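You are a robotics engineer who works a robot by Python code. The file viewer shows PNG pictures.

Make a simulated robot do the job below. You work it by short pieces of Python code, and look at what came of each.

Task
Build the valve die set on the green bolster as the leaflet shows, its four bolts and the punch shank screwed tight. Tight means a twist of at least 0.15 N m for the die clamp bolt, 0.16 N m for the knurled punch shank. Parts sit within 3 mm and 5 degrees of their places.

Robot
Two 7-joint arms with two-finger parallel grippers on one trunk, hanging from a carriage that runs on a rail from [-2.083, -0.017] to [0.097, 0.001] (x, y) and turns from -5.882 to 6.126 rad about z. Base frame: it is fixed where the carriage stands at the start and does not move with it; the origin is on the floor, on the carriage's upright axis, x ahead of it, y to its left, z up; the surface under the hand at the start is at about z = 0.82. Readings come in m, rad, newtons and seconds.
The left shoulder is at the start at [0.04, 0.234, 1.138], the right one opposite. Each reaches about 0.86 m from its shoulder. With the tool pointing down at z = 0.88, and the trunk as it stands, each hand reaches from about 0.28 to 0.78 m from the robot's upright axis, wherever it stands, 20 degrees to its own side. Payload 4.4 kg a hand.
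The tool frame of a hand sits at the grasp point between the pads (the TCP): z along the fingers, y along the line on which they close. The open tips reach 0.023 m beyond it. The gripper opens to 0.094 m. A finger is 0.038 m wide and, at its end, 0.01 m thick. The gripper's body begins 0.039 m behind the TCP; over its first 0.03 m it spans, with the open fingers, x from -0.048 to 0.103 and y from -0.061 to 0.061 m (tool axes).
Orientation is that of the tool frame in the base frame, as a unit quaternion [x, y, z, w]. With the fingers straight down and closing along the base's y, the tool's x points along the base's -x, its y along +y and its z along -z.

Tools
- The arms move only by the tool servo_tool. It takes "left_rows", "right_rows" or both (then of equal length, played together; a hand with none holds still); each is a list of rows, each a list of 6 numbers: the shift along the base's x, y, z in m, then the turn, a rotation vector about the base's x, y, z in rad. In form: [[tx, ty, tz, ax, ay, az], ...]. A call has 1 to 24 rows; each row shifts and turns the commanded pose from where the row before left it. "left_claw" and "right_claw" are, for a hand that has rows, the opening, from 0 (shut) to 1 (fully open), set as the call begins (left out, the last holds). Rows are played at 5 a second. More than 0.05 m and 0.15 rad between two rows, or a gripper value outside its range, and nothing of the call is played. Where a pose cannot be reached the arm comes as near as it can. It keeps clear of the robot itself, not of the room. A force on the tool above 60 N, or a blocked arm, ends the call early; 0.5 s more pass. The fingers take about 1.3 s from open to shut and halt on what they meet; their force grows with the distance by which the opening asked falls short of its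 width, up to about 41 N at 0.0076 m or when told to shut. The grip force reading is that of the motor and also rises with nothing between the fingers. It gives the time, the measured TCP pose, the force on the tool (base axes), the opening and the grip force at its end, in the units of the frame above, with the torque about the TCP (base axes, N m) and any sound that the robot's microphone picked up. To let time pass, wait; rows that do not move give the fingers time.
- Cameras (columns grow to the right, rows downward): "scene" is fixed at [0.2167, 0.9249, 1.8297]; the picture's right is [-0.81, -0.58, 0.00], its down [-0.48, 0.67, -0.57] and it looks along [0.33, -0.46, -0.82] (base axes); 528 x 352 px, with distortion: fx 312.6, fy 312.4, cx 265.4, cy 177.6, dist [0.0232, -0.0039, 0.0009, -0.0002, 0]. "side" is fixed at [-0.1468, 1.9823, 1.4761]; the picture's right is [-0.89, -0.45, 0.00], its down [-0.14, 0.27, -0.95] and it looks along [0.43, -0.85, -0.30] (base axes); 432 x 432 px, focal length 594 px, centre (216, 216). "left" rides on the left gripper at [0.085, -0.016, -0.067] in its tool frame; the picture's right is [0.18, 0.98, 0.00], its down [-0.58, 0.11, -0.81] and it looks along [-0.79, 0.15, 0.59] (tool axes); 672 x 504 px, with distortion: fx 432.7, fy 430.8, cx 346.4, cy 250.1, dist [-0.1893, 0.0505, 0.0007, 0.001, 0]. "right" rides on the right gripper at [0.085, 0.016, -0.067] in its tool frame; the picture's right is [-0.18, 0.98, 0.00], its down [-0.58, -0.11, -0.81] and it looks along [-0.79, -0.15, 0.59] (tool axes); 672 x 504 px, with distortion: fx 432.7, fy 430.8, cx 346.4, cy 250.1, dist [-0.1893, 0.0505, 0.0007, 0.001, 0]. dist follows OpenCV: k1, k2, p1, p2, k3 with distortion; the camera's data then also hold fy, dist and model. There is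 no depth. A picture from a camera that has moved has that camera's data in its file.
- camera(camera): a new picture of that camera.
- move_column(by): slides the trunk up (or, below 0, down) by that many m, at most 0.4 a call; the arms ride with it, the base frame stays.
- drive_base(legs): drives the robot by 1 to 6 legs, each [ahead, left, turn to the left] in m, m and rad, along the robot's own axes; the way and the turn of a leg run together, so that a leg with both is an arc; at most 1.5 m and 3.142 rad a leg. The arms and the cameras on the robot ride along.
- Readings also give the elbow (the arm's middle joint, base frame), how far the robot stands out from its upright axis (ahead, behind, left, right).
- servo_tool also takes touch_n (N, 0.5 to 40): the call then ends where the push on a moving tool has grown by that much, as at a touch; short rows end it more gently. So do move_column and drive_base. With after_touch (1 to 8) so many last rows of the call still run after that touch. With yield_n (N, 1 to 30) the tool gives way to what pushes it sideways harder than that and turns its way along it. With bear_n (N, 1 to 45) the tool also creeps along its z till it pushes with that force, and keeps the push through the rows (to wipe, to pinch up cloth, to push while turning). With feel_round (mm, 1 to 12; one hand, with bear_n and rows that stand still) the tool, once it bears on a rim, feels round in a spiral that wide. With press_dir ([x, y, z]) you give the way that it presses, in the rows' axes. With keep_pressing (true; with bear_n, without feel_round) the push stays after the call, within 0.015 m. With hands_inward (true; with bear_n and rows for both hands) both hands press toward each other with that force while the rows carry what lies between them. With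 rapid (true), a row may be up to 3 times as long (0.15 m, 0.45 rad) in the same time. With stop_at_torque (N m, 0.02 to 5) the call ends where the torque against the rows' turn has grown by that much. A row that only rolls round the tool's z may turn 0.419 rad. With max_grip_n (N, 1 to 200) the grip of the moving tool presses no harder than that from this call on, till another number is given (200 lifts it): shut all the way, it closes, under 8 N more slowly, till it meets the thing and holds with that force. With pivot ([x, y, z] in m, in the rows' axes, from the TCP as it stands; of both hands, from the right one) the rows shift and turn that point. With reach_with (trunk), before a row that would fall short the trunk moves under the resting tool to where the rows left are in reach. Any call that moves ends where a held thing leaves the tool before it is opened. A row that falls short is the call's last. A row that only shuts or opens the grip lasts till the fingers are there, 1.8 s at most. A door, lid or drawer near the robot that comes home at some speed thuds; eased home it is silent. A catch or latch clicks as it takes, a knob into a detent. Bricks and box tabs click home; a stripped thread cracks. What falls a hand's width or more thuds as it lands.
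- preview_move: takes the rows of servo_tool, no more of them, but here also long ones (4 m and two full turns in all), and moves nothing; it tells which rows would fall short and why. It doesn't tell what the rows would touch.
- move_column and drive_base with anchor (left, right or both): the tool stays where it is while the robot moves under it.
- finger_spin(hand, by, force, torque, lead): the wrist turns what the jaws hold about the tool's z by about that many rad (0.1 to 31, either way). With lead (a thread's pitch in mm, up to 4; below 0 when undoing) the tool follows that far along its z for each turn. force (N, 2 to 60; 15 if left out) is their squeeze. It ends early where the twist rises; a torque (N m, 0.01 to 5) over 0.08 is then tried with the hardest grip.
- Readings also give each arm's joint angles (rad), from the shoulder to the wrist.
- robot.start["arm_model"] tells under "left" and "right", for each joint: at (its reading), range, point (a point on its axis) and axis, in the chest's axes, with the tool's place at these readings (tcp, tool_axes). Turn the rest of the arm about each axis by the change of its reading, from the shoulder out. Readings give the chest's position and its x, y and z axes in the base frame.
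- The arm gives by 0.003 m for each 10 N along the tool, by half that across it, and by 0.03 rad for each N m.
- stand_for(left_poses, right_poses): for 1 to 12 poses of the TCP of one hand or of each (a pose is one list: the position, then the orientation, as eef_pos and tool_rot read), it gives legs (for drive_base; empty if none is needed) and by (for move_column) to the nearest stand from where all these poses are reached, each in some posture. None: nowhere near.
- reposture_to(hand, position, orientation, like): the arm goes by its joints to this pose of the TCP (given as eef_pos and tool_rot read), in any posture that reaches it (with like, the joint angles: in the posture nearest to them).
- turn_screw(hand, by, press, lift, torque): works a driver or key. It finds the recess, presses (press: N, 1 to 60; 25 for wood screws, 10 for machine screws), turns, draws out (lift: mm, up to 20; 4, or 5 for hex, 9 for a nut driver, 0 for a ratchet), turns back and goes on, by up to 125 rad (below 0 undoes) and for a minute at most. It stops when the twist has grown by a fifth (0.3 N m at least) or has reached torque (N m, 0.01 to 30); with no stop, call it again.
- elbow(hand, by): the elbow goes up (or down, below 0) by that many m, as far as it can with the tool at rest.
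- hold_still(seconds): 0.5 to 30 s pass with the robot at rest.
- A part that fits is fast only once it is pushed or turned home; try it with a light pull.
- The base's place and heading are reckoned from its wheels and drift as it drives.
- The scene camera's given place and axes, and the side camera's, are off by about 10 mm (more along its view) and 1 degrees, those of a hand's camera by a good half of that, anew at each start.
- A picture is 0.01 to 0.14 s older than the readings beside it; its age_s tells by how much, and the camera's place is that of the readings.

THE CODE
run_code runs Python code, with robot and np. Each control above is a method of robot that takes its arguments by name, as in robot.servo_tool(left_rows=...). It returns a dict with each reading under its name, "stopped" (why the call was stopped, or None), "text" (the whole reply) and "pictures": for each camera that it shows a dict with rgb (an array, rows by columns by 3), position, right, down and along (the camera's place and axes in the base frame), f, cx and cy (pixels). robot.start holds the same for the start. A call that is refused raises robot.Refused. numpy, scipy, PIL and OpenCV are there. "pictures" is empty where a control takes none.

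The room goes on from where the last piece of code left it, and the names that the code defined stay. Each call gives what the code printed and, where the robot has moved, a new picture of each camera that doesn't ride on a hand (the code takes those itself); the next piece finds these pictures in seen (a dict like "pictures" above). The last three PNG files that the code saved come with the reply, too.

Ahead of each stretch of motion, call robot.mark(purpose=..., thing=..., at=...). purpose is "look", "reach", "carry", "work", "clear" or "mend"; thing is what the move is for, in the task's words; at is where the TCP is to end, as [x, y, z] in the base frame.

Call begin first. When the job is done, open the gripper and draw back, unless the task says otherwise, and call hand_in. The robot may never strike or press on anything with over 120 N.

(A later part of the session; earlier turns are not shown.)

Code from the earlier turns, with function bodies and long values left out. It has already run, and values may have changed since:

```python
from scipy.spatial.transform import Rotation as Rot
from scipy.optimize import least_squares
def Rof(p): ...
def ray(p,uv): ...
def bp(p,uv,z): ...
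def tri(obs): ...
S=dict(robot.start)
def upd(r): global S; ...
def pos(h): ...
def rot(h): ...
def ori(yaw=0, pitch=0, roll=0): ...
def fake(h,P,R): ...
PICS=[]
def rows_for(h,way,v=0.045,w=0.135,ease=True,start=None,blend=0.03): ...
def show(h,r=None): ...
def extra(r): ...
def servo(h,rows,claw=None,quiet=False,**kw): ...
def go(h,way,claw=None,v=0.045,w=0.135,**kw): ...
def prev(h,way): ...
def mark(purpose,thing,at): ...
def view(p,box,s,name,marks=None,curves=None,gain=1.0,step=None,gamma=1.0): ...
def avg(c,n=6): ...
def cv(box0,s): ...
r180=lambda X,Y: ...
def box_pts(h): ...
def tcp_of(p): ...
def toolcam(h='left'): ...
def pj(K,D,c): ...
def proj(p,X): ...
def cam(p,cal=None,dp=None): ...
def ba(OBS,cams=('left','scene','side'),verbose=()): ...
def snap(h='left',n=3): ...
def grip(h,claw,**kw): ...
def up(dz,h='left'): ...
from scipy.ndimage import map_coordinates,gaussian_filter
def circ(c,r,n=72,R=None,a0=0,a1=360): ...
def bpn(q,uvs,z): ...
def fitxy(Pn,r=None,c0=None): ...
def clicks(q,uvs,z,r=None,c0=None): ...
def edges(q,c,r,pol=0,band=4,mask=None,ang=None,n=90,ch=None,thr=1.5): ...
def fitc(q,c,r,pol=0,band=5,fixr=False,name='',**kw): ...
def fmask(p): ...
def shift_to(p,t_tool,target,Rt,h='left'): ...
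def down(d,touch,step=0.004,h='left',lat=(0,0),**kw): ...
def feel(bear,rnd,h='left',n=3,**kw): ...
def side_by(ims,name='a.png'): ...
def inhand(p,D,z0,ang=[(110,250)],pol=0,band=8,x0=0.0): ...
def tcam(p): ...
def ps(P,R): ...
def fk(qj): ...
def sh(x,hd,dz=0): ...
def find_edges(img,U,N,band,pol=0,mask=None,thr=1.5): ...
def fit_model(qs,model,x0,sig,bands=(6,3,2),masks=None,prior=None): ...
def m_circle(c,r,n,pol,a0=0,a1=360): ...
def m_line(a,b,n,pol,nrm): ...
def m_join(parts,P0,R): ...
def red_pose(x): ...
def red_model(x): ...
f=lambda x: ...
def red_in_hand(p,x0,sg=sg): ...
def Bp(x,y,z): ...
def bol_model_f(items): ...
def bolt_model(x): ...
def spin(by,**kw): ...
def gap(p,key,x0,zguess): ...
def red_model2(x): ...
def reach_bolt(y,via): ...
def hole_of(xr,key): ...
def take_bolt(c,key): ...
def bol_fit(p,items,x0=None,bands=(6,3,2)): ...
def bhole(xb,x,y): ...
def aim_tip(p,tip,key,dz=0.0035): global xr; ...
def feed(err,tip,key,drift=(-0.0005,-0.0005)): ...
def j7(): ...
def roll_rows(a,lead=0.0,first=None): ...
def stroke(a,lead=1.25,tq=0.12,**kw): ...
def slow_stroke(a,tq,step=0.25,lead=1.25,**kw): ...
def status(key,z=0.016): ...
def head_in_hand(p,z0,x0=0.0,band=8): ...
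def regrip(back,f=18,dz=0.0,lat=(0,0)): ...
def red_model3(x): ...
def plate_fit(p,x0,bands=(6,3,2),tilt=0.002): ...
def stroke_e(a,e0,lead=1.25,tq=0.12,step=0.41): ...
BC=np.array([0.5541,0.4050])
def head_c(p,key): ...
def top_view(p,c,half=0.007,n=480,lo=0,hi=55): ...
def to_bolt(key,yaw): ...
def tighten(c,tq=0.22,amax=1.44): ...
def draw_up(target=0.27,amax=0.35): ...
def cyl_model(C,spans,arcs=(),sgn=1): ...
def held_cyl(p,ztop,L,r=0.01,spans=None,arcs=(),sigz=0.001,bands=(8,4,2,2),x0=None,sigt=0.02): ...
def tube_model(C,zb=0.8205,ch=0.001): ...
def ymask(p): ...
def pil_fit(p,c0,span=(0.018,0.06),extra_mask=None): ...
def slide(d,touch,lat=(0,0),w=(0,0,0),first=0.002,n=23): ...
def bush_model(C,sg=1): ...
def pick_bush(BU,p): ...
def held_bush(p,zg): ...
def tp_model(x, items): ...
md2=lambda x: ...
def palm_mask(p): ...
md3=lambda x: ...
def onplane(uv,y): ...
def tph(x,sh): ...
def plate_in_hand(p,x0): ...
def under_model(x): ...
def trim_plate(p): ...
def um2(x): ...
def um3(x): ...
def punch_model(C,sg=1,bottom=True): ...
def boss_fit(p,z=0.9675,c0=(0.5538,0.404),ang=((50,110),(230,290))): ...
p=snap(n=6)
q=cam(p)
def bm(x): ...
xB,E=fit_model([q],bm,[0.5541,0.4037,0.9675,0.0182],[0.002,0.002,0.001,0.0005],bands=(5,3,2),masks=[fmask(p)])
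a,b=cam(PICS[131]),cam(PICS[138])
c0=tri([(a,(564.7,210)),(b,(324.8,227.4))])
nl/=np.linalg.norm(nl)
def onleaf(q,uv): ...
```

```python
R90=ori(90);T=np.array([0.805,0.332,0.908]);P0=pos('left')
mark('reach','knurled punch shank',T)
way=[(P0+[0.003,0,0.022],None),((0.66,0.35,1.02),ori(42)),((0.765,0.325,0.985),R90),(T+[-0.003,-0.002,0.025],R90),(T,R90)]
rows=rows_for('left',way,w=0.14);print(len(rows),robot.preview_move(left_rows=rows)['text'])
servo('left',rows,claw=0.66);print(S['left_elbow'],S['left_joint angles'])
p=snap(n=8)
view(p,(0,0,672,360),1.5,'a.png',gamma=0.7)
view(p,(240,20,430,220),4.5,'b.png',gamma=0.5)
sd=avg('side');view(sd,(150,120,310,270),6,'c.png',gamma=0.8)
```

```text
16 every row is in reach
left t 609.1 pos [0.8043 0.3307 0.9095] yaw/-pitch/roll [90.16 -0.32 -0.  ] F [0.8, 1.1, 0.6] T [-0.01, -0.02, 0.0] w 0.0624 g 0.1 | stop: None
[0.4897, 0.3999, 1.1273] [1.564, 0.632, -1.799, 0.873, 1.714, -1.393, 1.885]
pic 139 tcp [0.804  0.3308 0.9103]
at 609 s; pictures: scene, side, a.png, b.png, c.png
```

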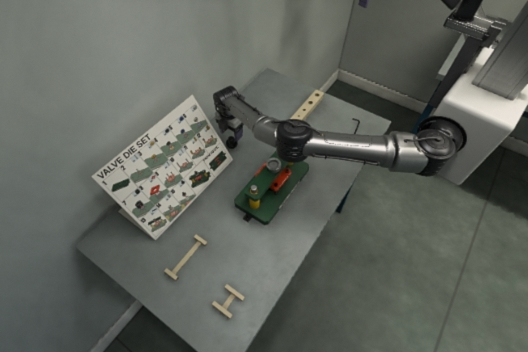

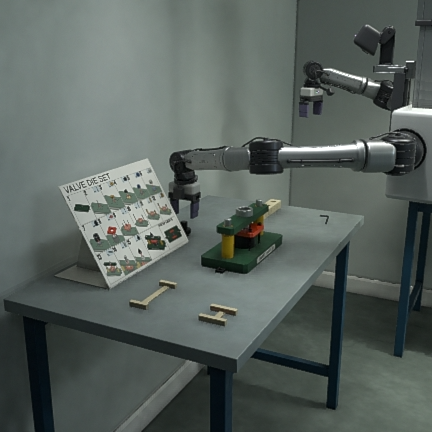

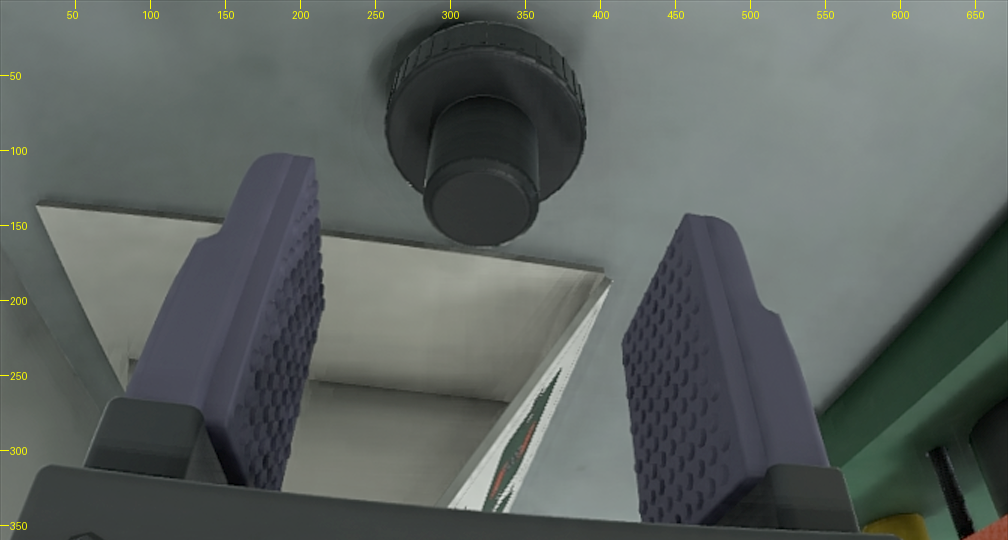

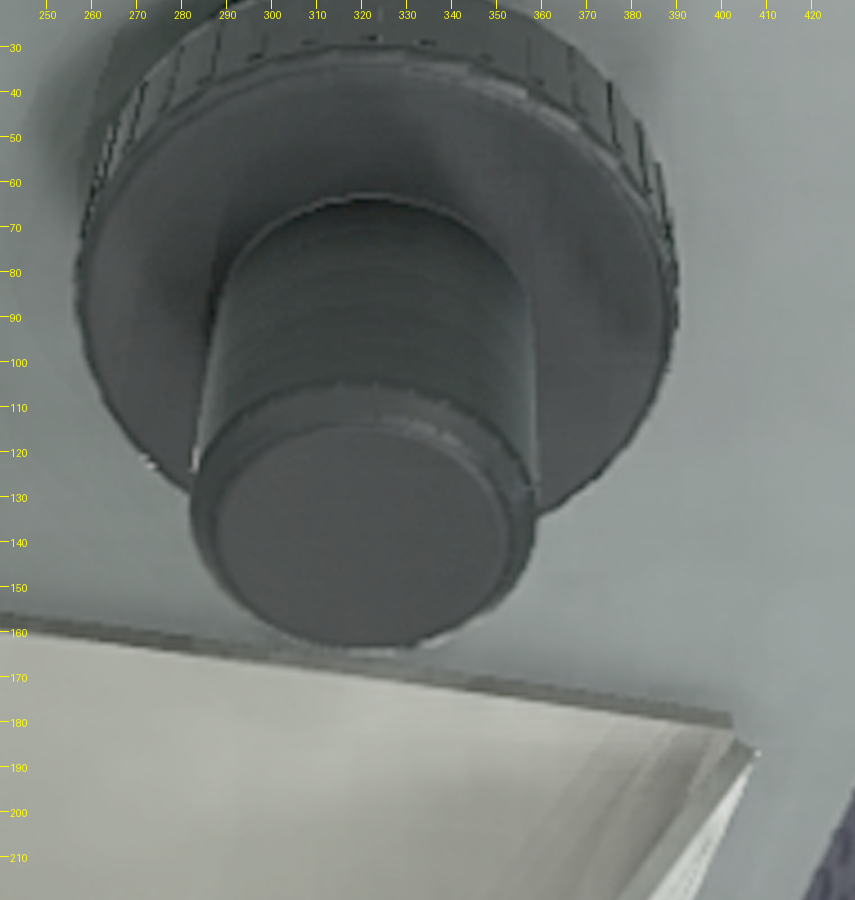

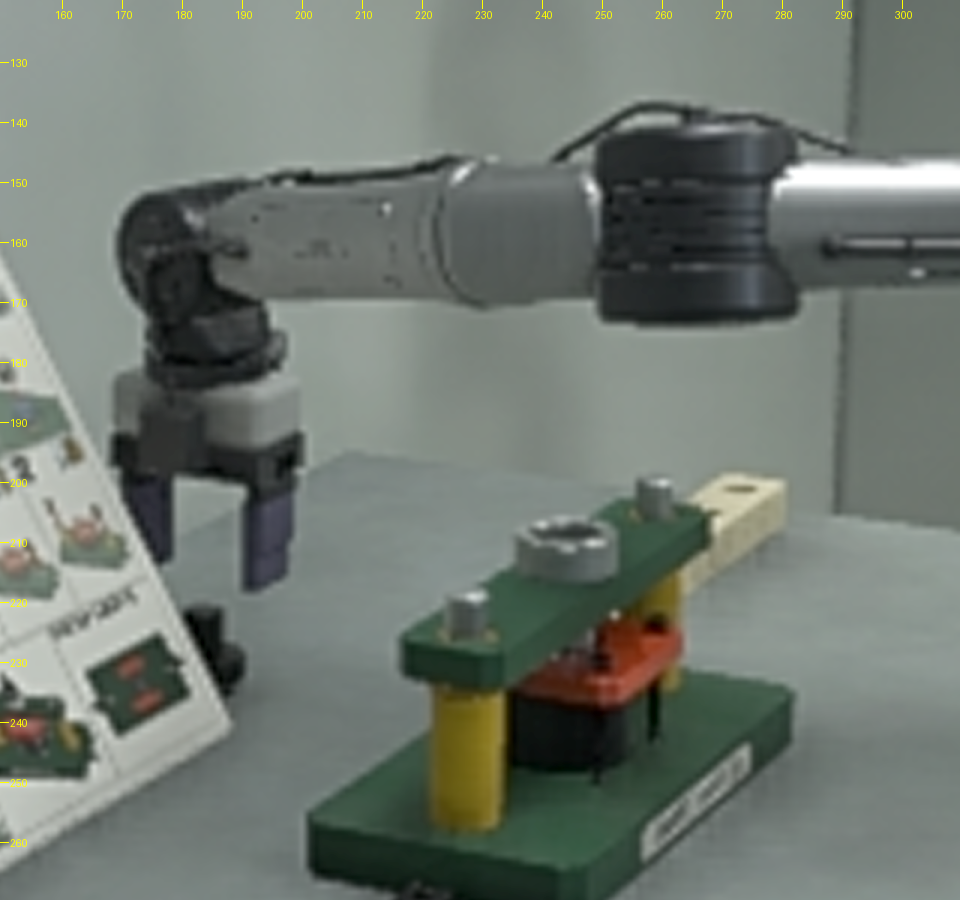

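```python
def shank_model(C,sg=1,spig=True,thread=False):
    def model(x):
        # x,y,zbottom, rcollar,zc0,zc1, rspig,H, rthread, tx,ty
        R=Rot.from_rotvec([x[9],x[10],0]);Cl=R.inv().apply(C-x[:3]);az=np.arctan2(Cl[1],Cl[0]);A=np.degrees(az);D=np.hypot(Cl[0],Cl[1]);parts=[]
        parts.append(m_circle([0,0,sg*x[4]],x[3],24,0,A-70,A+70))
        parts.append(m_circle([0,0,sg*(x[5]-0.0008)],x[3]-0.0002,14,0,A+90,A+130));parts.append(m_circle([0,0,sg*(x[5]-0.0008)],x[3]-0.0002,14,0,A+230,A+270))
        if spig:
            parts.append(m_circle([0,0,sg*(x[7]-0.002)],x[6],8,0,A+90,A+120));parts.append(m_circle([0,0,sg*(x[7]-0.002)],x[6],8,0,A+240,A+270))
            parts.append(m_circle([0,0,sg*x[7]],x[6]-0.002,12,0,A+160,A+200))
            parts.append(m_circle([0,0,sg*x[5]],x[6],14,0,A-60,A+60))
        if thread: parts.append(m_circle([0,0,sg*0.001],x[8],14,0,A-35,A+35))
        return m_join(parts,x[:3],R)
    return model
q=cam(p)
print(tri([(cam(PICS[131]),(624.8,309)),(cam(PICS[138]),(260.3,300.8)),(q,(320.3,138.5))]))
x0=np.array([0.8055,0.3355,0.8205,0.024,0.010,0.022,0.0125,0.049,0.018,0,0])
views=[(139,False),(131,False),(138,True)]
x=x0.copy();sig=np.array([0.003,0.003,1e-4,0.002,0.003,0.003,0.002,0.003,0.001,1e-4,1e-4])
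for b in(6,4,3,2):
    data=[]
    for i,th in views:
        qq=cam(PICS[i]);md=shank_model(qq['position'],thread=th);Pm,Tm,Nm,pol=md(x)
        imgs=[gaussian_filter(qq['rgb'][...,k].astype(float),0.6) for k in range(3)]
        U=proj(qq,Pm);d=proj(qq,Pm+1e-4*Tm)-U;N=np.c_[d[:,1],-d[:,0]];N/=np.linalg.norm(N,axis=1)[:,None]
        ok,E=find_edges(imgs,U,N,b if i==139 else b*0.6+0.8,pol,None);data.append((qq,md,ok,E,N[ok]))
    def f(y):
        out=[]
        for j,(qq,md,ok,E,N) in enumerate(data):
            off=np.zeros(2) if j==0 else y[11+2*(j-1):13+2*(j-1)]
            out.append(((proj(qq,md(y[:11])[0][ok])+off-E)*N).sum(1)/0.4)
        return np.concatenate(out+[(y[:11]-x0)/sig,y[11:]/1.5])
    s=least_squares(f,np.r_[x,0,0,0,0],loss='cauchy',f_scale=1.5,x_scale=np.r_[sig,1,1,1,1]);x=s.x[:11]
print(x,s.x[11:]);SK=x
view(p,(240,0,430,190),4.5,'a.png',gamma=0.5,curves=[proj(q,shank_model(q['position'])(x)[0])])
qq=cam(PICS[138]);view(PICS[138],(225,235,305,320),9,'c.png',gamma=0.55,curves=[proj(qq,shank_model(qq['position'],thread=True)(x)[0])+s.x[13:15]])
```

```text
(array([0.8059, 0.335 , 0.8687]), [array([0.5, 0.6]), array([-0.1, -0.9]), array([-0.4,  1.1])])
[ 0.8059  0.335   0.8205  0.024   0.0096  0.0227  0.0123  0.0487  0.0193 -0.     -0.    ] [0.7818 0.2777 0.1399 1.6163]
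at 609 s; pictures: a.png, c.png
```

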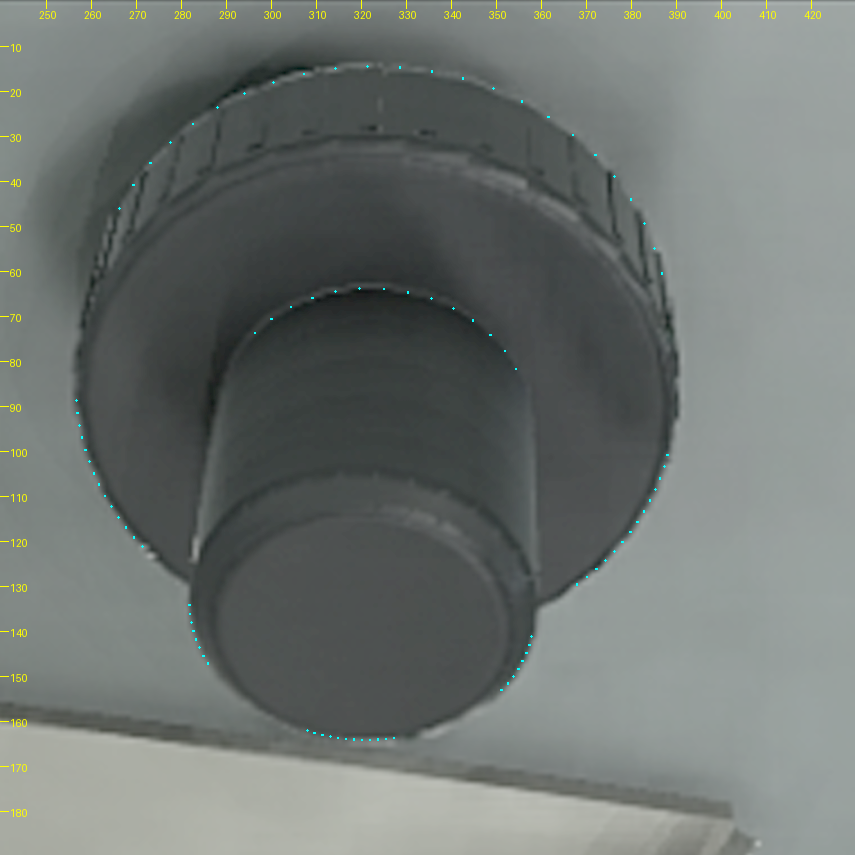

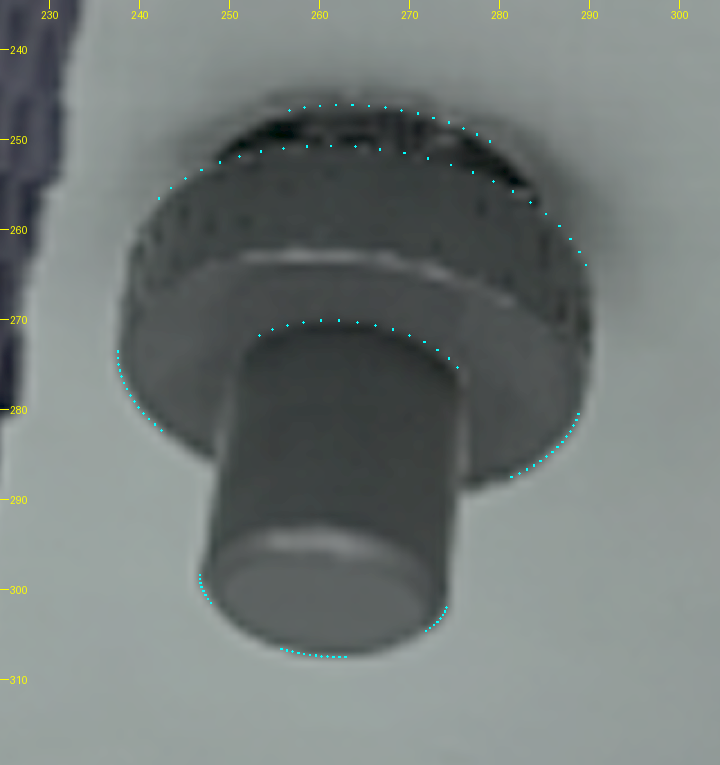

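```python
G=np.array([SK[0],SK[1]-0.0003,0.8552]);mark('reach','knurled punch shank',G)
d=G-p['P'];w=(R90*rot('left').inv()).as_rotvec();print(d)
r=servo('left',[[d[0],d[1],d[2]/6,*w]]+[[0,0,d[2]/6,0,0,0]]*5,touch_n=6);print(S['left_elbow'])
p=snap(n=8);tc=tcam(p)
def shank_in_hand(p,x0,sigt=1e-4,bands=(6,3,2)):
    tc=tcam(p);md=shank_model(tc['position'],sg=-1)
    x,E=fit_model([tc],md,np.r_[x0,SK[3:9],0,0],[0.003,0.003,0.002,1e-5,1e-5,1e-5,1e-5,1e-5,1e-5,sigt,sigt],bands=bands,masks=[fmask(p)]);print('shank foot in tool',x[:3],np.degrees(x[9:]));return x,proj(tc,md(x)[0])
x,cu=shank_in_hand(p,[0,0,0.0347])
view(p,(150,40,520,340),2.7,'a.png',gamma=0.55,curves=[cu])
```

```text
[ 0.0019  0.0039 -0.0551]
left t 611.7 pos [0.8071 0.3347 0.8551] yaw/-pitch/roll [89.6  -0.16 -0.16] F [0.3, 0.6, -0.5] T [0.03, 0.0, -0.01] w 0.0624 g 0.0 | stop: None
[0.4962, 0.3844, 1.0997]
pic 140 tcp [0.807  0.3348 0.8552]
edges 92 median px 0.34 out 14
shank foot in tool [-0.      0.0013  0.0336] [-0.0005  0.0003]
at 612 s; pictures: scene, side, a.png
```

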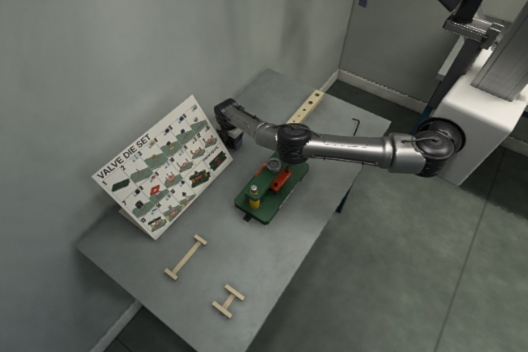

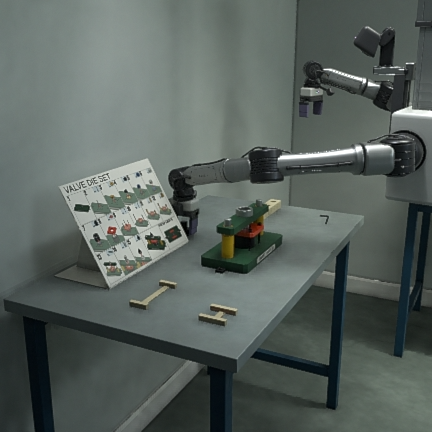

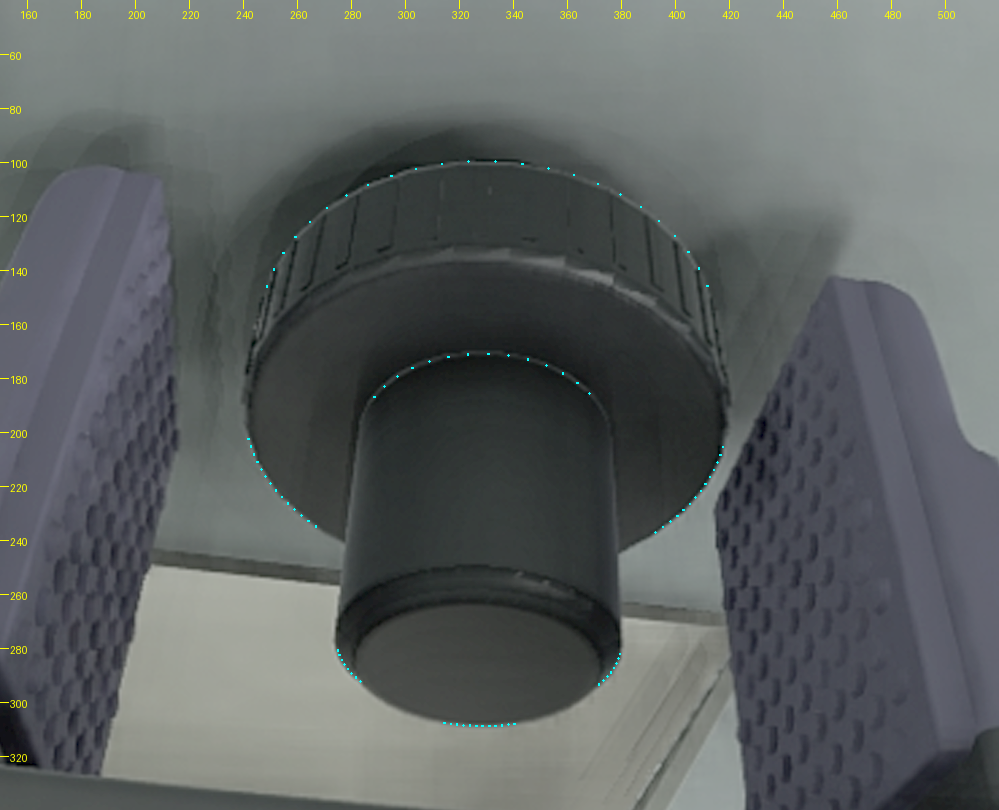

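```python
d=rot('left').apply([0,0.0012,-0.0012])
servo('left',[[*d,0,0,0]],claw=0,quiet=True);grip('left',0);assert 0.044<S['left_grip_width']<0.05
zg=pos('left')[2]
Rs=ori(122);T=np.array([0.5543,0.4045,zg-0.8205+0.9665+0.007]);mark('carry','knurled punch shank',[0.5543,0.4045,zg-0.8205+0.9665])
P0=pos('left')
way=[(P0+[-0.003,-0.003,0.025],None),((0.76,0.322,0.96),R90),((0.66,0.355,1.02),ori(105)),(T+[0.02,-0.008,0.01],Rs),(T,Rs)]
rows=rows_for('left',way,v=0.04);t=robot.preview_move(left_rows=rows)['text'];print(t);assert t.startswith('every')
servo('left',rows);print(S['left_elbow'],S['left_joint angles'])
p=snap(n=8);q=cam(p)
x,cu=shank_in_hand(p,[0,0,0.035],sigt=0.01);SHK=x
view(p,(150,0,520,340),2.7,'a.png',gamma=0.6,curves=[cu,proj(q,circ([0.5543,0.4045,0.966],0.026,60)),proj(q,circ([0.5543,0.4045,0.9468],0.026,60))])
```

```text
left t 613.0 pos [0.8056 0.335  0.8562] yaw/-pitch/roll [89.68 -0.16 -0.16] F [0.7, -0.9, -0.3] T [0.0, 0.02, -0.01] w 0.0468 g 40.5 | stop: None
every row is in reach
left t 615.5 pos [0.5525 0.4044 1.0097] yaw/-pitch/roll [121.75   0.16   0.04] F [0.5, 0.1, -4.2] T [0.0, 0.0, -0.01] w 0.0468 g 40.9 | stop: None
[0.2773, 0.5857, 1.1606] [1.902, 1.391, -1.848, 1.986, 1.646, -1.592, 2.8]
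pic 141 tcp [0.5526 0.405  1.0093]
edges 81 median px 0.24 out 8
shank foot in tool [ 0.0006 -0.      0.0342] [-0.4288 -1.6775]
at 615 s; pictures: scene, side, a.png
```

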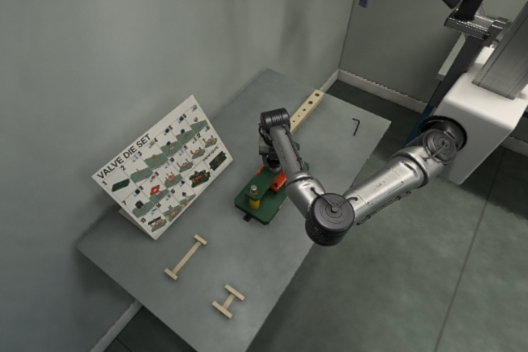

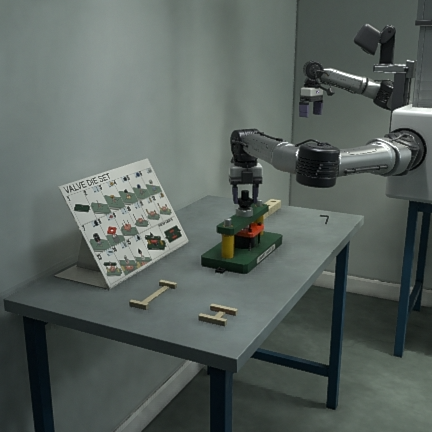

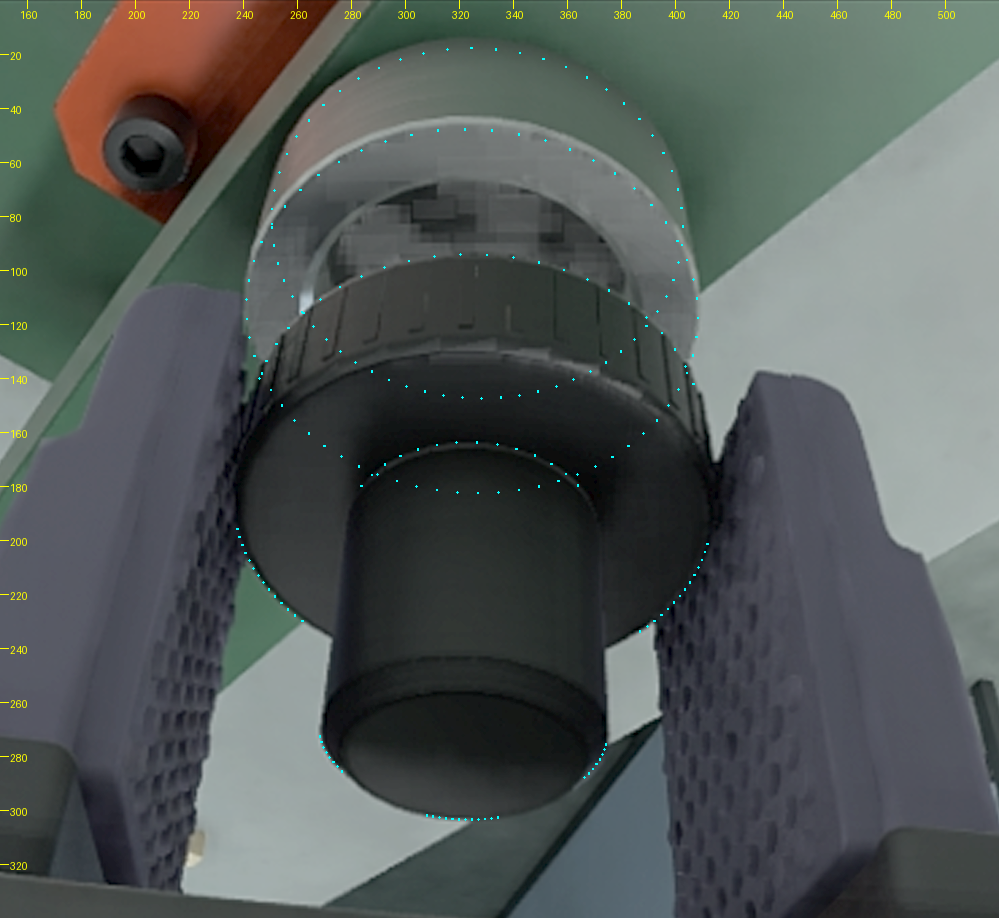

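```python
xa,_=shank_in_hand(PICS[140],[0,0.0013,0.0336],sigt=0.01)
xs,cu=shank_in_hand(p,[0.0006,0,0.035])
A=np.degrees(np.arctan2(*(q['position']-BC)[[1,0]])) if np.ndim(BC) and len(BC)==3 else np.degrees(np.arctan2(q['position'][1]-0.405,q['position'][0]-0.554))
def bm2(x):
    return m_join([m_circle([0,0,-0.0005],0.026,14,0,A+65,A+100),m_circle([0,0,-0.0005],0.026,14,0,A-100,A-65),m_circle([0,0,0],0.0195,24,0,A-55,A+55),m_circle([0,0,-0.020],0.026,30,0,A-65,A+65),m_circle([0,0,-0.0005],0.026,20,1*0,A-50,A+50)],x[:3],Rot.identity())
xB,E=fit_model([q],bm2,[0.5545,0.4040,0.966],[0.002,0.002,0.001],bands=(6,3,2),masks=[fmask(p)]);print('boss',xB)
foot=p['P']+p['R'].apply(xs[:3]);print('foot',foot,'axis',p['R'].apply([0,0,1]))
view(p,(200,0,450,200),4,'a.png',gamma=0.6,curves=[proj(q,bm2(xB)[0])])
```

```text
edges 92 median px 0.28 out 13
shank foot in tool [0.0002 0.0014 0.0336] [-0.1674  0.3247]
edges 80 median px 0.33 out 10
shank foot in tool [0.0001 0.     0.0352] [ 0.0003 -0.0006]
edges 89 median px 0.61 out 27
boss [0.5553 0.4037 0.9669]
foot [0.5526 0.4048 0.9741] axis [-0.0002 -0.0036 -1.    ]
at 615 s; pictures: a.png
```

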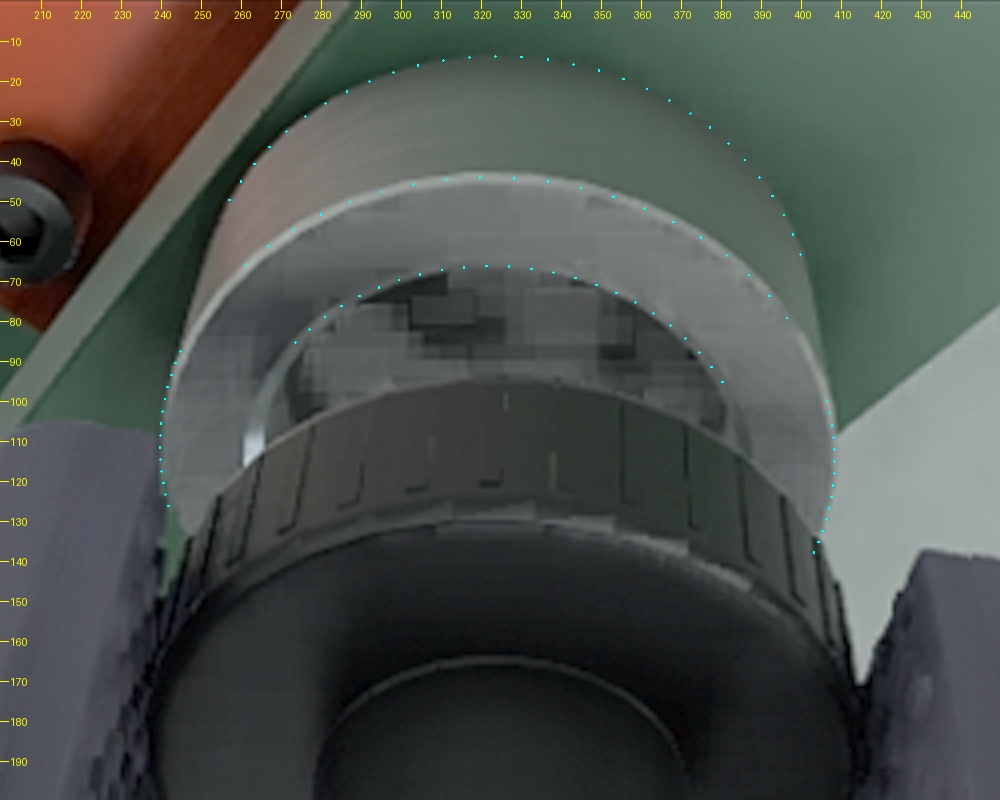

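```python
r=slide(0.016,6,lat=(0.0024,-0.0011),w=(0.002,0,0),first=0.002,n=6)
p=snap(n=8);q=cam(p)
xs,cu=shank_in_hand(p,[0.0001,0,0.0352])
xB,E=fit_model([q],bm2,[0.555,0.4037,0.9669],[0.002,0.002,0.001],bands=(6,3,2),masks=[fmask(p)]);print('boss',xB)
foot=p['P']+p['R'].apply(xs[:3]);print('foot',foot,j7())
view(p,(200,20,450,220),4,'a.png',gamma=0.6,curves=[proj(q,bm2(xB)[0])])
```

```text
> stopped in row 7 (left hand): the force on the tool changed by as much as was asked; the commanded pose now lies on the row's line, as far along as the tool got
left t 617.3 pos [0.555  0.4035 0.9994] yaw/-pitch/roll [121.75   0.1   -0.06] F [-2.1, -0.4, -2.2] T [0.05, -0.09, -0.01] w 0.0468 g 40.9 | stop: stopped in row 7 (left hand): the force on the tool changed by as much as was asked; the commanded pose now lies on the row's line, as far along as the tool got
pic 142 tcp [0.5557 0.4034 0.9992]
edges 79 median px 0.24 out 8
shank foot in tool [ 0.0005 -0.0001  0.0348] [-0.     -0.0006]
edges 70 median px 0.49 out 9
boss [0.5548 0.4044 0.9641]
foot [0.5561 0.403  0.9643] 2.801
at 617 s; pictures: scene, side, a.png
```

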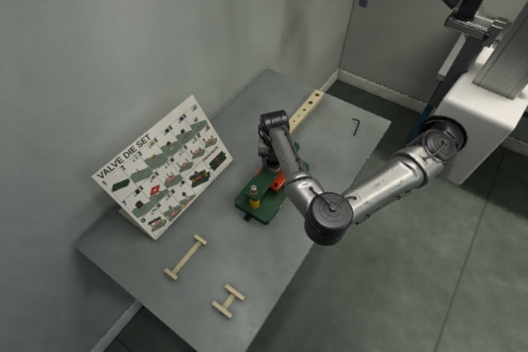

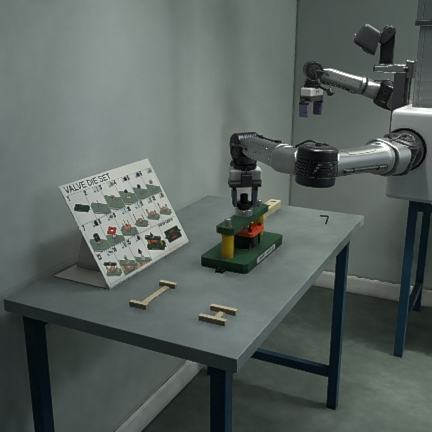

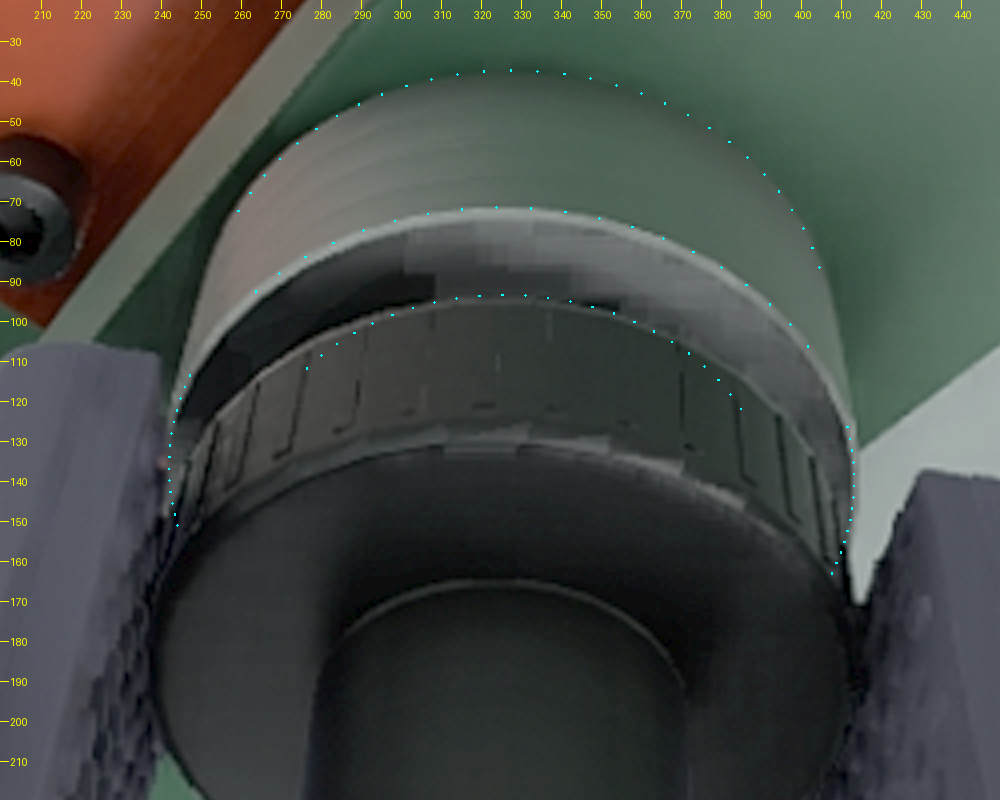

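```python
mark('work','knurled punch shank',pos('left')-[0,0,0.007])
rows=roll_rows(5.55,2.0);rows[0][0]-=0.0005;rows[0][2]-=0.0012
r=servo('left',rows,stop_at_torque=0.2);print(j7())
p=snap(n=8);q=cam(p)
xs,cu=shank_in_hand(p,[0.0003,0,0.035])
print('foot',p['P']+p['R'].apply(xs[:3]))
view(p,(200,20,450,320),3,'a.png',gamma=0.6)
```

```text
left t 620.4 pos [0.5553 0.4034 0.9963] yaw/-pitch/roll [164.02   0.     0.  ] F [-2.4, -1.7, 0.6] T [0.01, -0.01, 0.01] w 0.0468 g 40.7 | stop: None
-2.742
pic 143 tcp [0.5552 0.4034 0.9965]
edges 74 median px 0.19 out 2
shank foot in tool [ 0.0005 -0.0001  0.0349] [ 0.0002 -0.0006]
foot [0.5556 0.4033 0.9616]
at 620 s; pictures: scene, side, a.png
```

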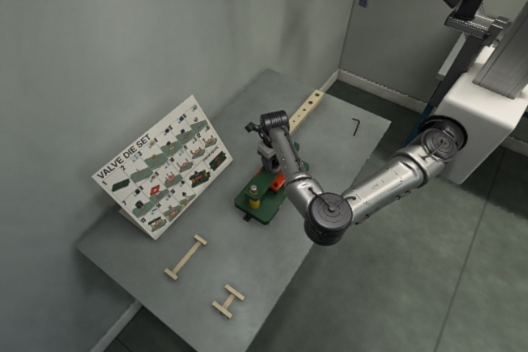

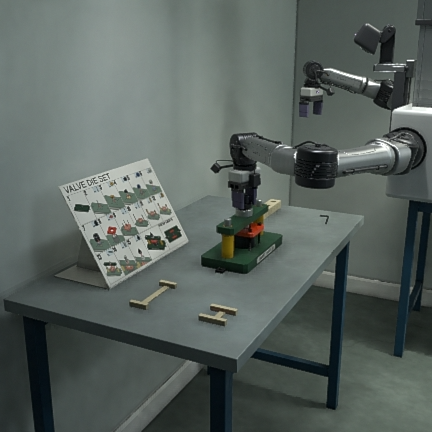

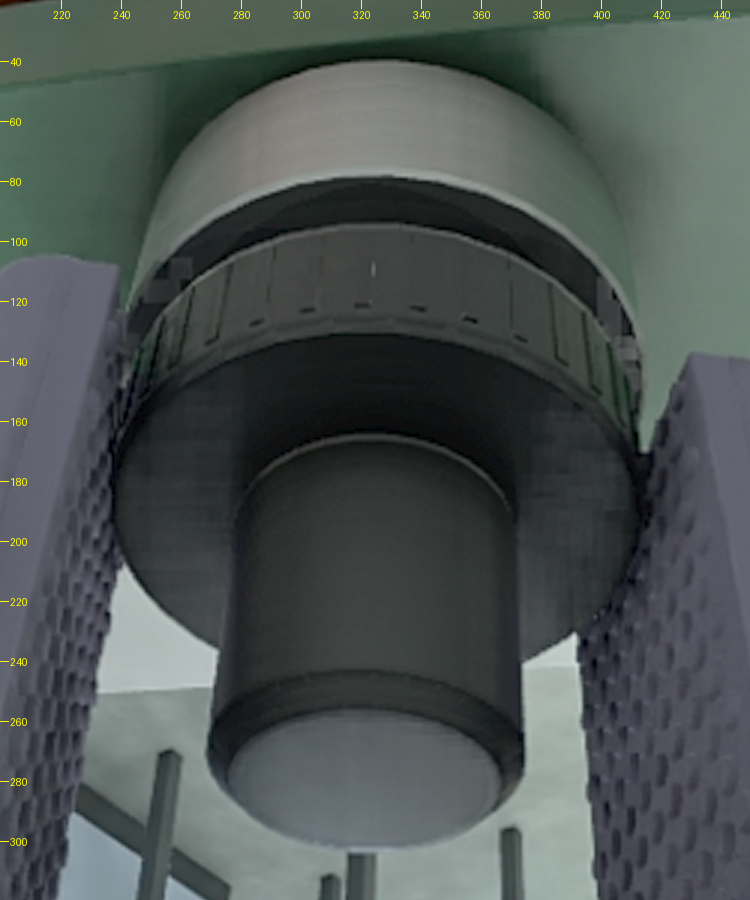

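```python
def regrip2(back,lat=(0,0),dz=0):
    servo('left',[[0]*6],claw=0.6,quiet=True)
    rows=roll_rows(-back);rows[0][0]+=lat[0];rows[0][1]+=lat[1];rows[0][2]+=dz
    servo('left',rows,quiet=True)
    servo('left',[[0]*6],claw=0)
regrip2(5.55,lat=(-0.0003,-0.0002))
r=servo('left',roll_rows(5.55,3.0),stop_at_torque=0.2);print(j7())
p=snap(n=8);q=cam(p)
xs,cu=shank_in_hand(p,[0.0003,0,0.035])
print('foot',p['P']+p['R'].apply(xs[:3]))
view(p,(200,20,450,320),3,'a.png',gamma=0.6)
```

```text
left t 626.3 pos [0.555  0.4036 0.9961] yaw/-pitch/roll [122.36  -0.1    0.06] F [-1.4, -1.6, 0.2] T [0.0, 0.03, 0.02] w 0.0471 g 40.6 | stop: None
left t 629.6 pos [0.556  0.404  0.9947] yaw/-pitch/roll [164.37  -0.1    0.13] F [-1.8, -0.7, 3.2] T [-0.07, -0.04, 0.01] w 0.047 g 41.2 | stop: None
-2.735
pic 144 tcp [0.5558 0.4037 0.9947]
edges 78 median px 0.2 out 0
shank foot in tool [ 0.0002 -0.0001  0.0342] [ 0.0008 -0.0007]
foot [0.556  0.4037 0.9605]
at 630 s; pictures: scene, side, a.png
```

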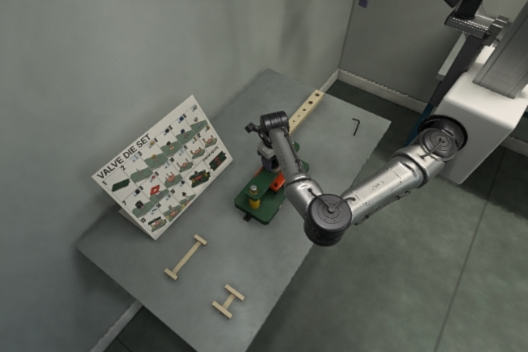

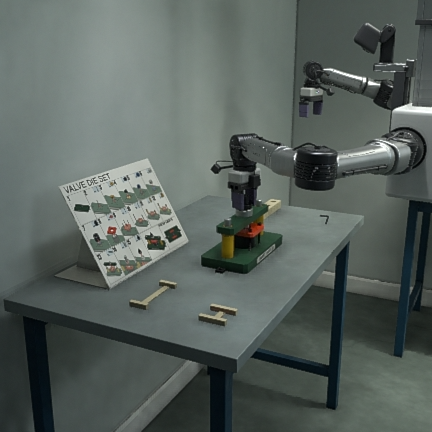

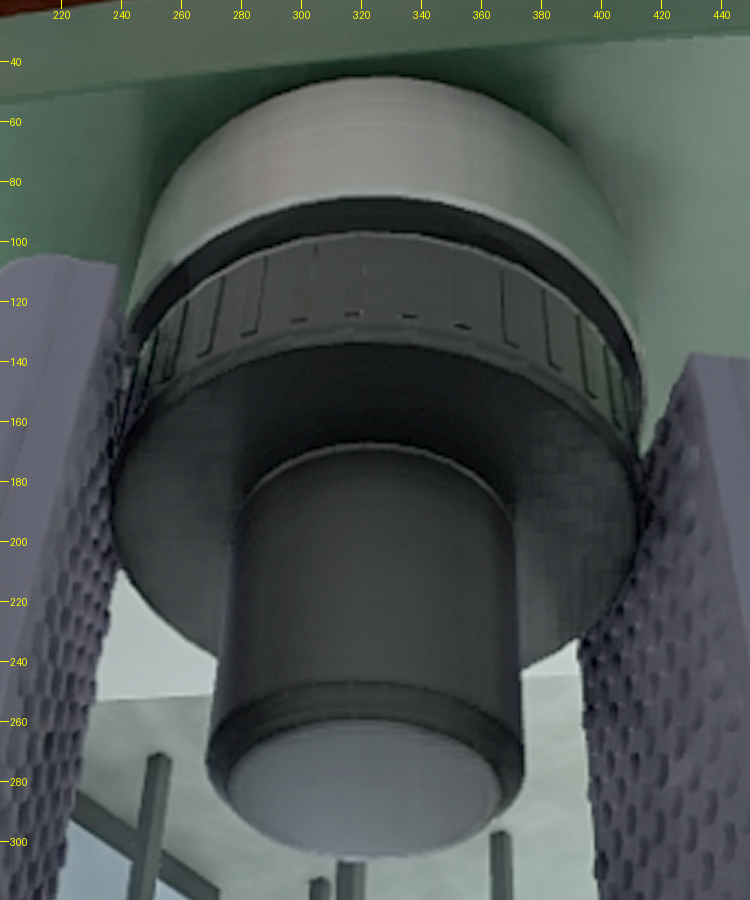

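```python
def regrip2(back,lat=(0,0),dz=0,f=15):
    servo('left',[[0]*6],claw=0.6,quiet=True)
    rows=roll_rows(-back);rows[0][0]+=lat[0];rows[0][1]+=lat[1];rows[0][2]+=dz
    servo('left',rows,quiet=True)
    servo('left',[[0]*6],claw=0,max_grip_n=f)
regrip2(5.55,lat=(-0.0004,-0.0001),dz=0.001)
r=servo('left',roll_rows(5.55,2.0),stop_at_torque=0.15);print(j7())
p=snap(n=8);q=cam(p)
xs,cu=shank_in_hand(p,[0.0003,0,0.035])
print('foot',p['P']+p['R'].apply(xs[:3]))
view(p,(200,20,450,320),3,'a.png',gamma=0.6)
```

```text
left t 635.2 pos [0.5555 0.4026 0.9937] yaw/-pitch/roll [122.1    0.06   0.1 ] F [-0.2, 0.5, -0.7] T [-0.02, 0.04, -0.02] w 0.0476 g 11.5 | stop: None
left t 638.5 pos [0.556  0.4028 0.9928] yaw/-pitch/roll [164.02  -0.21   0.15] F [-1.4, -0.4, 0.2] T [-0.02, 0.05, 0.03] w 0.0476 g 12.8 | stop: None
-2.745
pic 145 tcp [0.5559 0.4033 0.9928]
edges 78 median px 0.2 out 3
shank foot in tool [ 0.0004 -0.0001  0.0339] [ 0.0005 -0.0006]
foot [0.5561 0.4033 0.959 ]
at 638 s; pictures: scene, side, a.png
```

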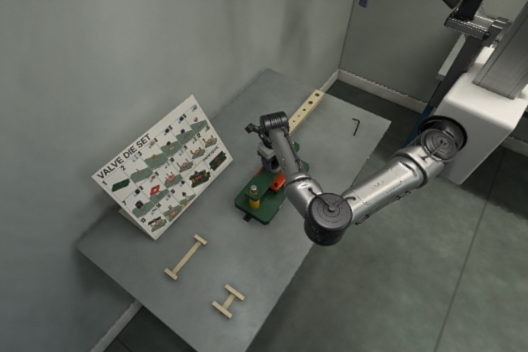

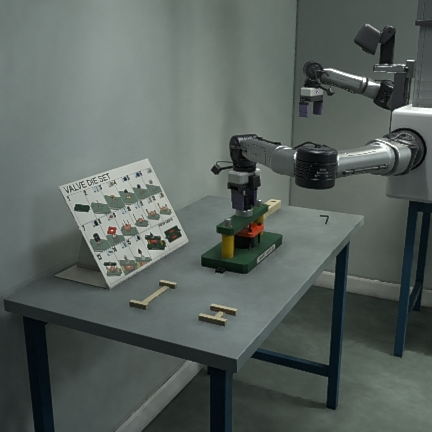

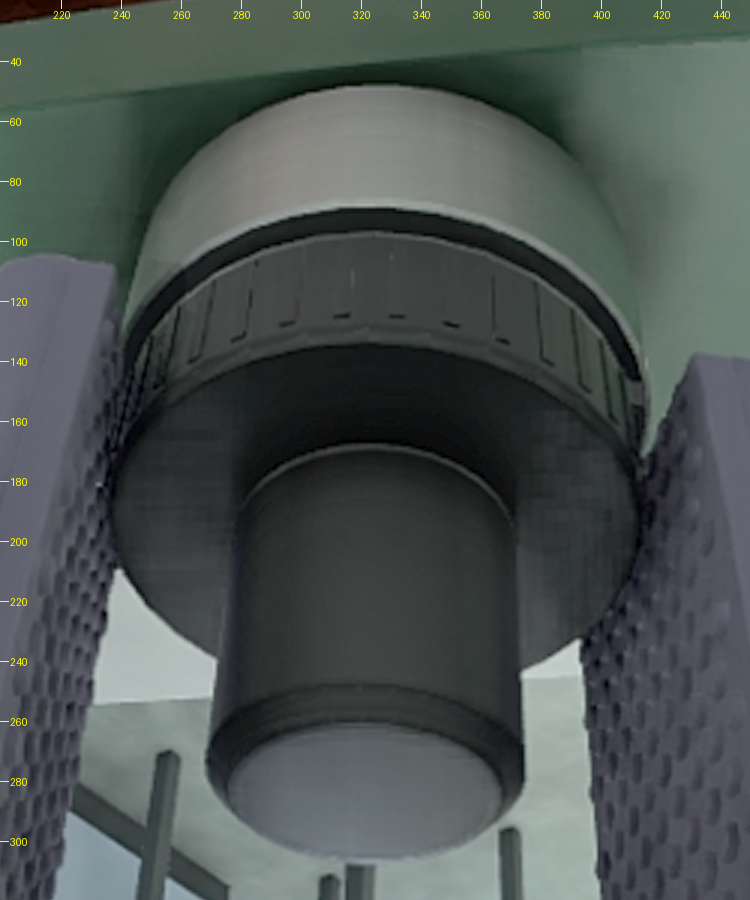

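```python
regrip2(5.55,lat=(-0.0003,0),dz=0.001)
r,a=slow_stroke(5.5,0.14,step=0.3,lead=2.0)
p=snap(n=8);q=cam(p)
xs,cu=shank_in_hand(p,[0.0003,0,0.035])
print('foot',p['P']+p['R'].apply(xs[:3]))
view(p,(200,20,450,320),3,'a.png',gamma=0.6)
```

```text
left t 644.0 pos [0.5546 0.4035 0.9952] yaw/-pitch/roll [122.36   0.11   0.2 ] F [-0.9, -0.4, 1.0] T [-0.01, -0.02, 0.0] w 0.0476 g 12.0 | stop: None
   > stopped in row 9 (left hand): the torque grew by the amount asked; the commanded pose is now the measured one
left t 646.1 pos [0.5556 0.4041 0.9924] yaw/-pitch/roll [8.02 0.11 0.12] F [-0.1, -0.8, 0.3] T [0.04, 0.02, -0.15] w 0.0471 g 10.6 | stop: stopped in row 9 (left hand): the torque grew by the amount asked; the commanded pose is now the measured one
   turned 1.988 j7 0.822
pic 146 tcp [0.5552 0.4033 0.9924]
edges 69 median px 0.38 out 11
shank foot in tool [-0.0006  0.      0.0353] [ 0.0009 -0.0005]
foot [0.5557 0.4035 0.9571]
at 646 s; pictures: scene, side, a.png
```

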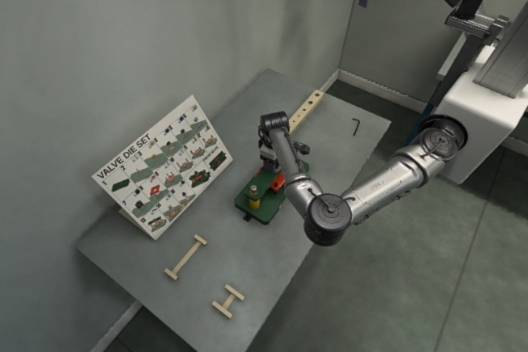

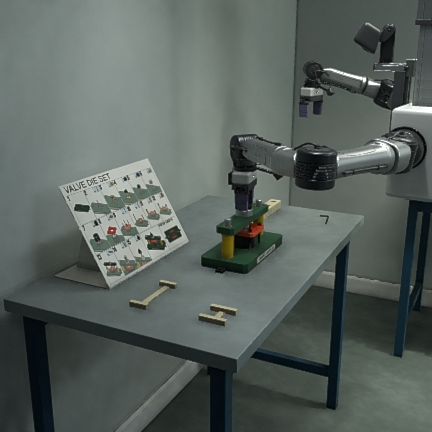

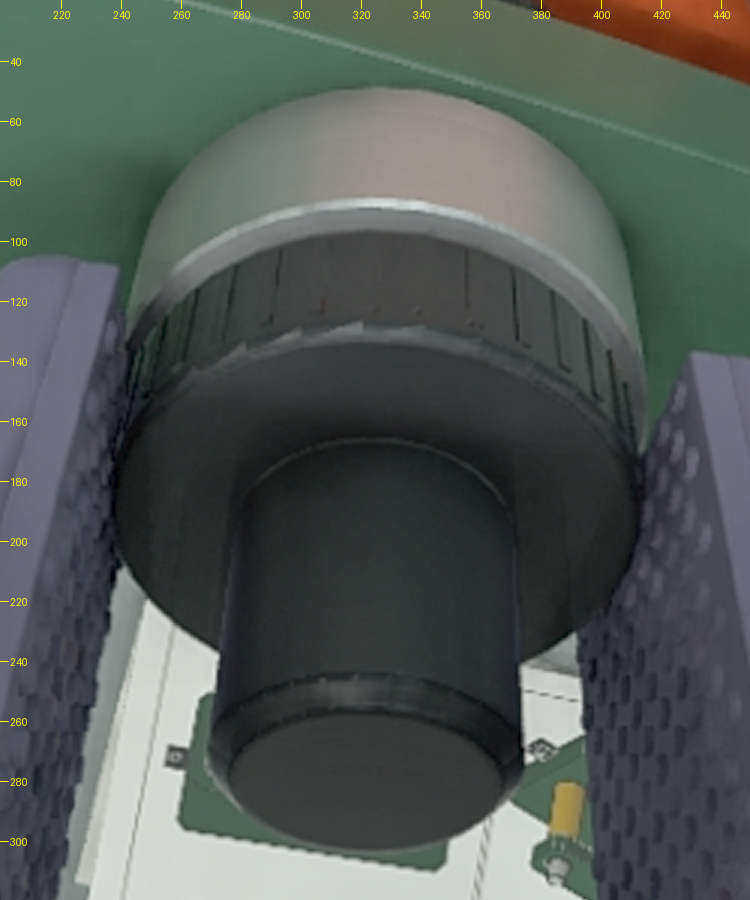

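```python
r=servo('left',[[0,0,0,0,0,-0.015]]*3,claw=0,max_grip_n=28);print(j7())
for i in range(6):
    t=S['left_wrist_torque'][2]
    if t>=0.30: break
    a=0.03 if t>0.15 else 0.05
    r=servo('left',[[0,0,0,0,0,-a/2]]*2);print(j7())
```

```text
left t 647.2 pos [0.5556 0.4041 0.9924] yaw/-pitch/roll [6.42 0.11 0.12] F [-2.0, -2.5, 0.1] T [0.03, 0.01, 0.32] w 0.0468 g 24.1 | stop: None
0.792
at 647 s; pictures: scene, side
```

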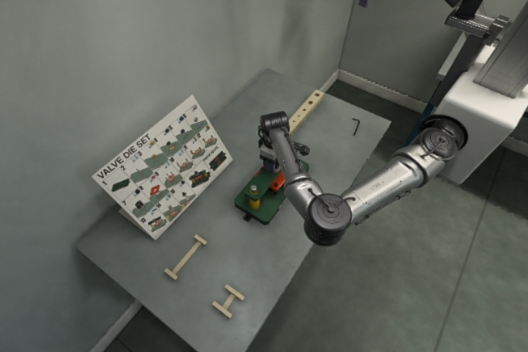

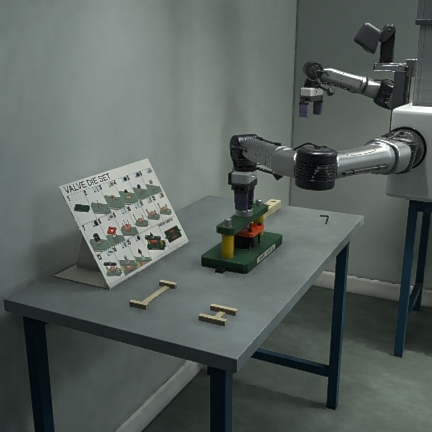

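```python
P0=pos('left');T=np.array([0.455,0.40,1.13]);mark('clear','knurled punch shank',T)
grip('left',0.85,max_grip_n=200)
way=[(P0+[0,0,0.055],None),(T,ori(0))]
rows=rows_for('left',way);t=robot.preview_move(left_rows=rows)['text'];print(t);assert t.startswith('every')
servo('left',rows,claw=1.0);print(S['left_elbow'])
p=snap(n=8);sc=avg('scene');sd=avg('side')
view(p,(0,0,672,360),1.5,'a.png',gamma=0.75)
view(sd,(190,170,300,280),9,'b.png',gamma=0.75)
view(sc,(215,125,325,235),9,'c.png',gamma=0.75)
```

```text
left t 648.4 pos [0.5559 0.4043 0.9933] yaw/-pitch/roll [ 5.84 -0.01  0.11] F [0.3, -1.0, 0.9] T [0.02, 0.03, -0.02] w 0.0799 g 0.1 | stop: None
every row is in reach
left t 650.0 pos [0.4546 0.4002 1.1302] yaw/-pitch/roll [-0.11 -0.11  0.34] F [-0.3, 0.0, -0.2] T [-0.03, -0.02, -0.02] w 0.0936 g 0.0 | stop: None
[0.2297, 0.5956, 1.1637]
pic 147 tcp [0.4544 0.4002 1.1302]
at 650 s; pictures: scene, side, a.png, b.png, c.png
```

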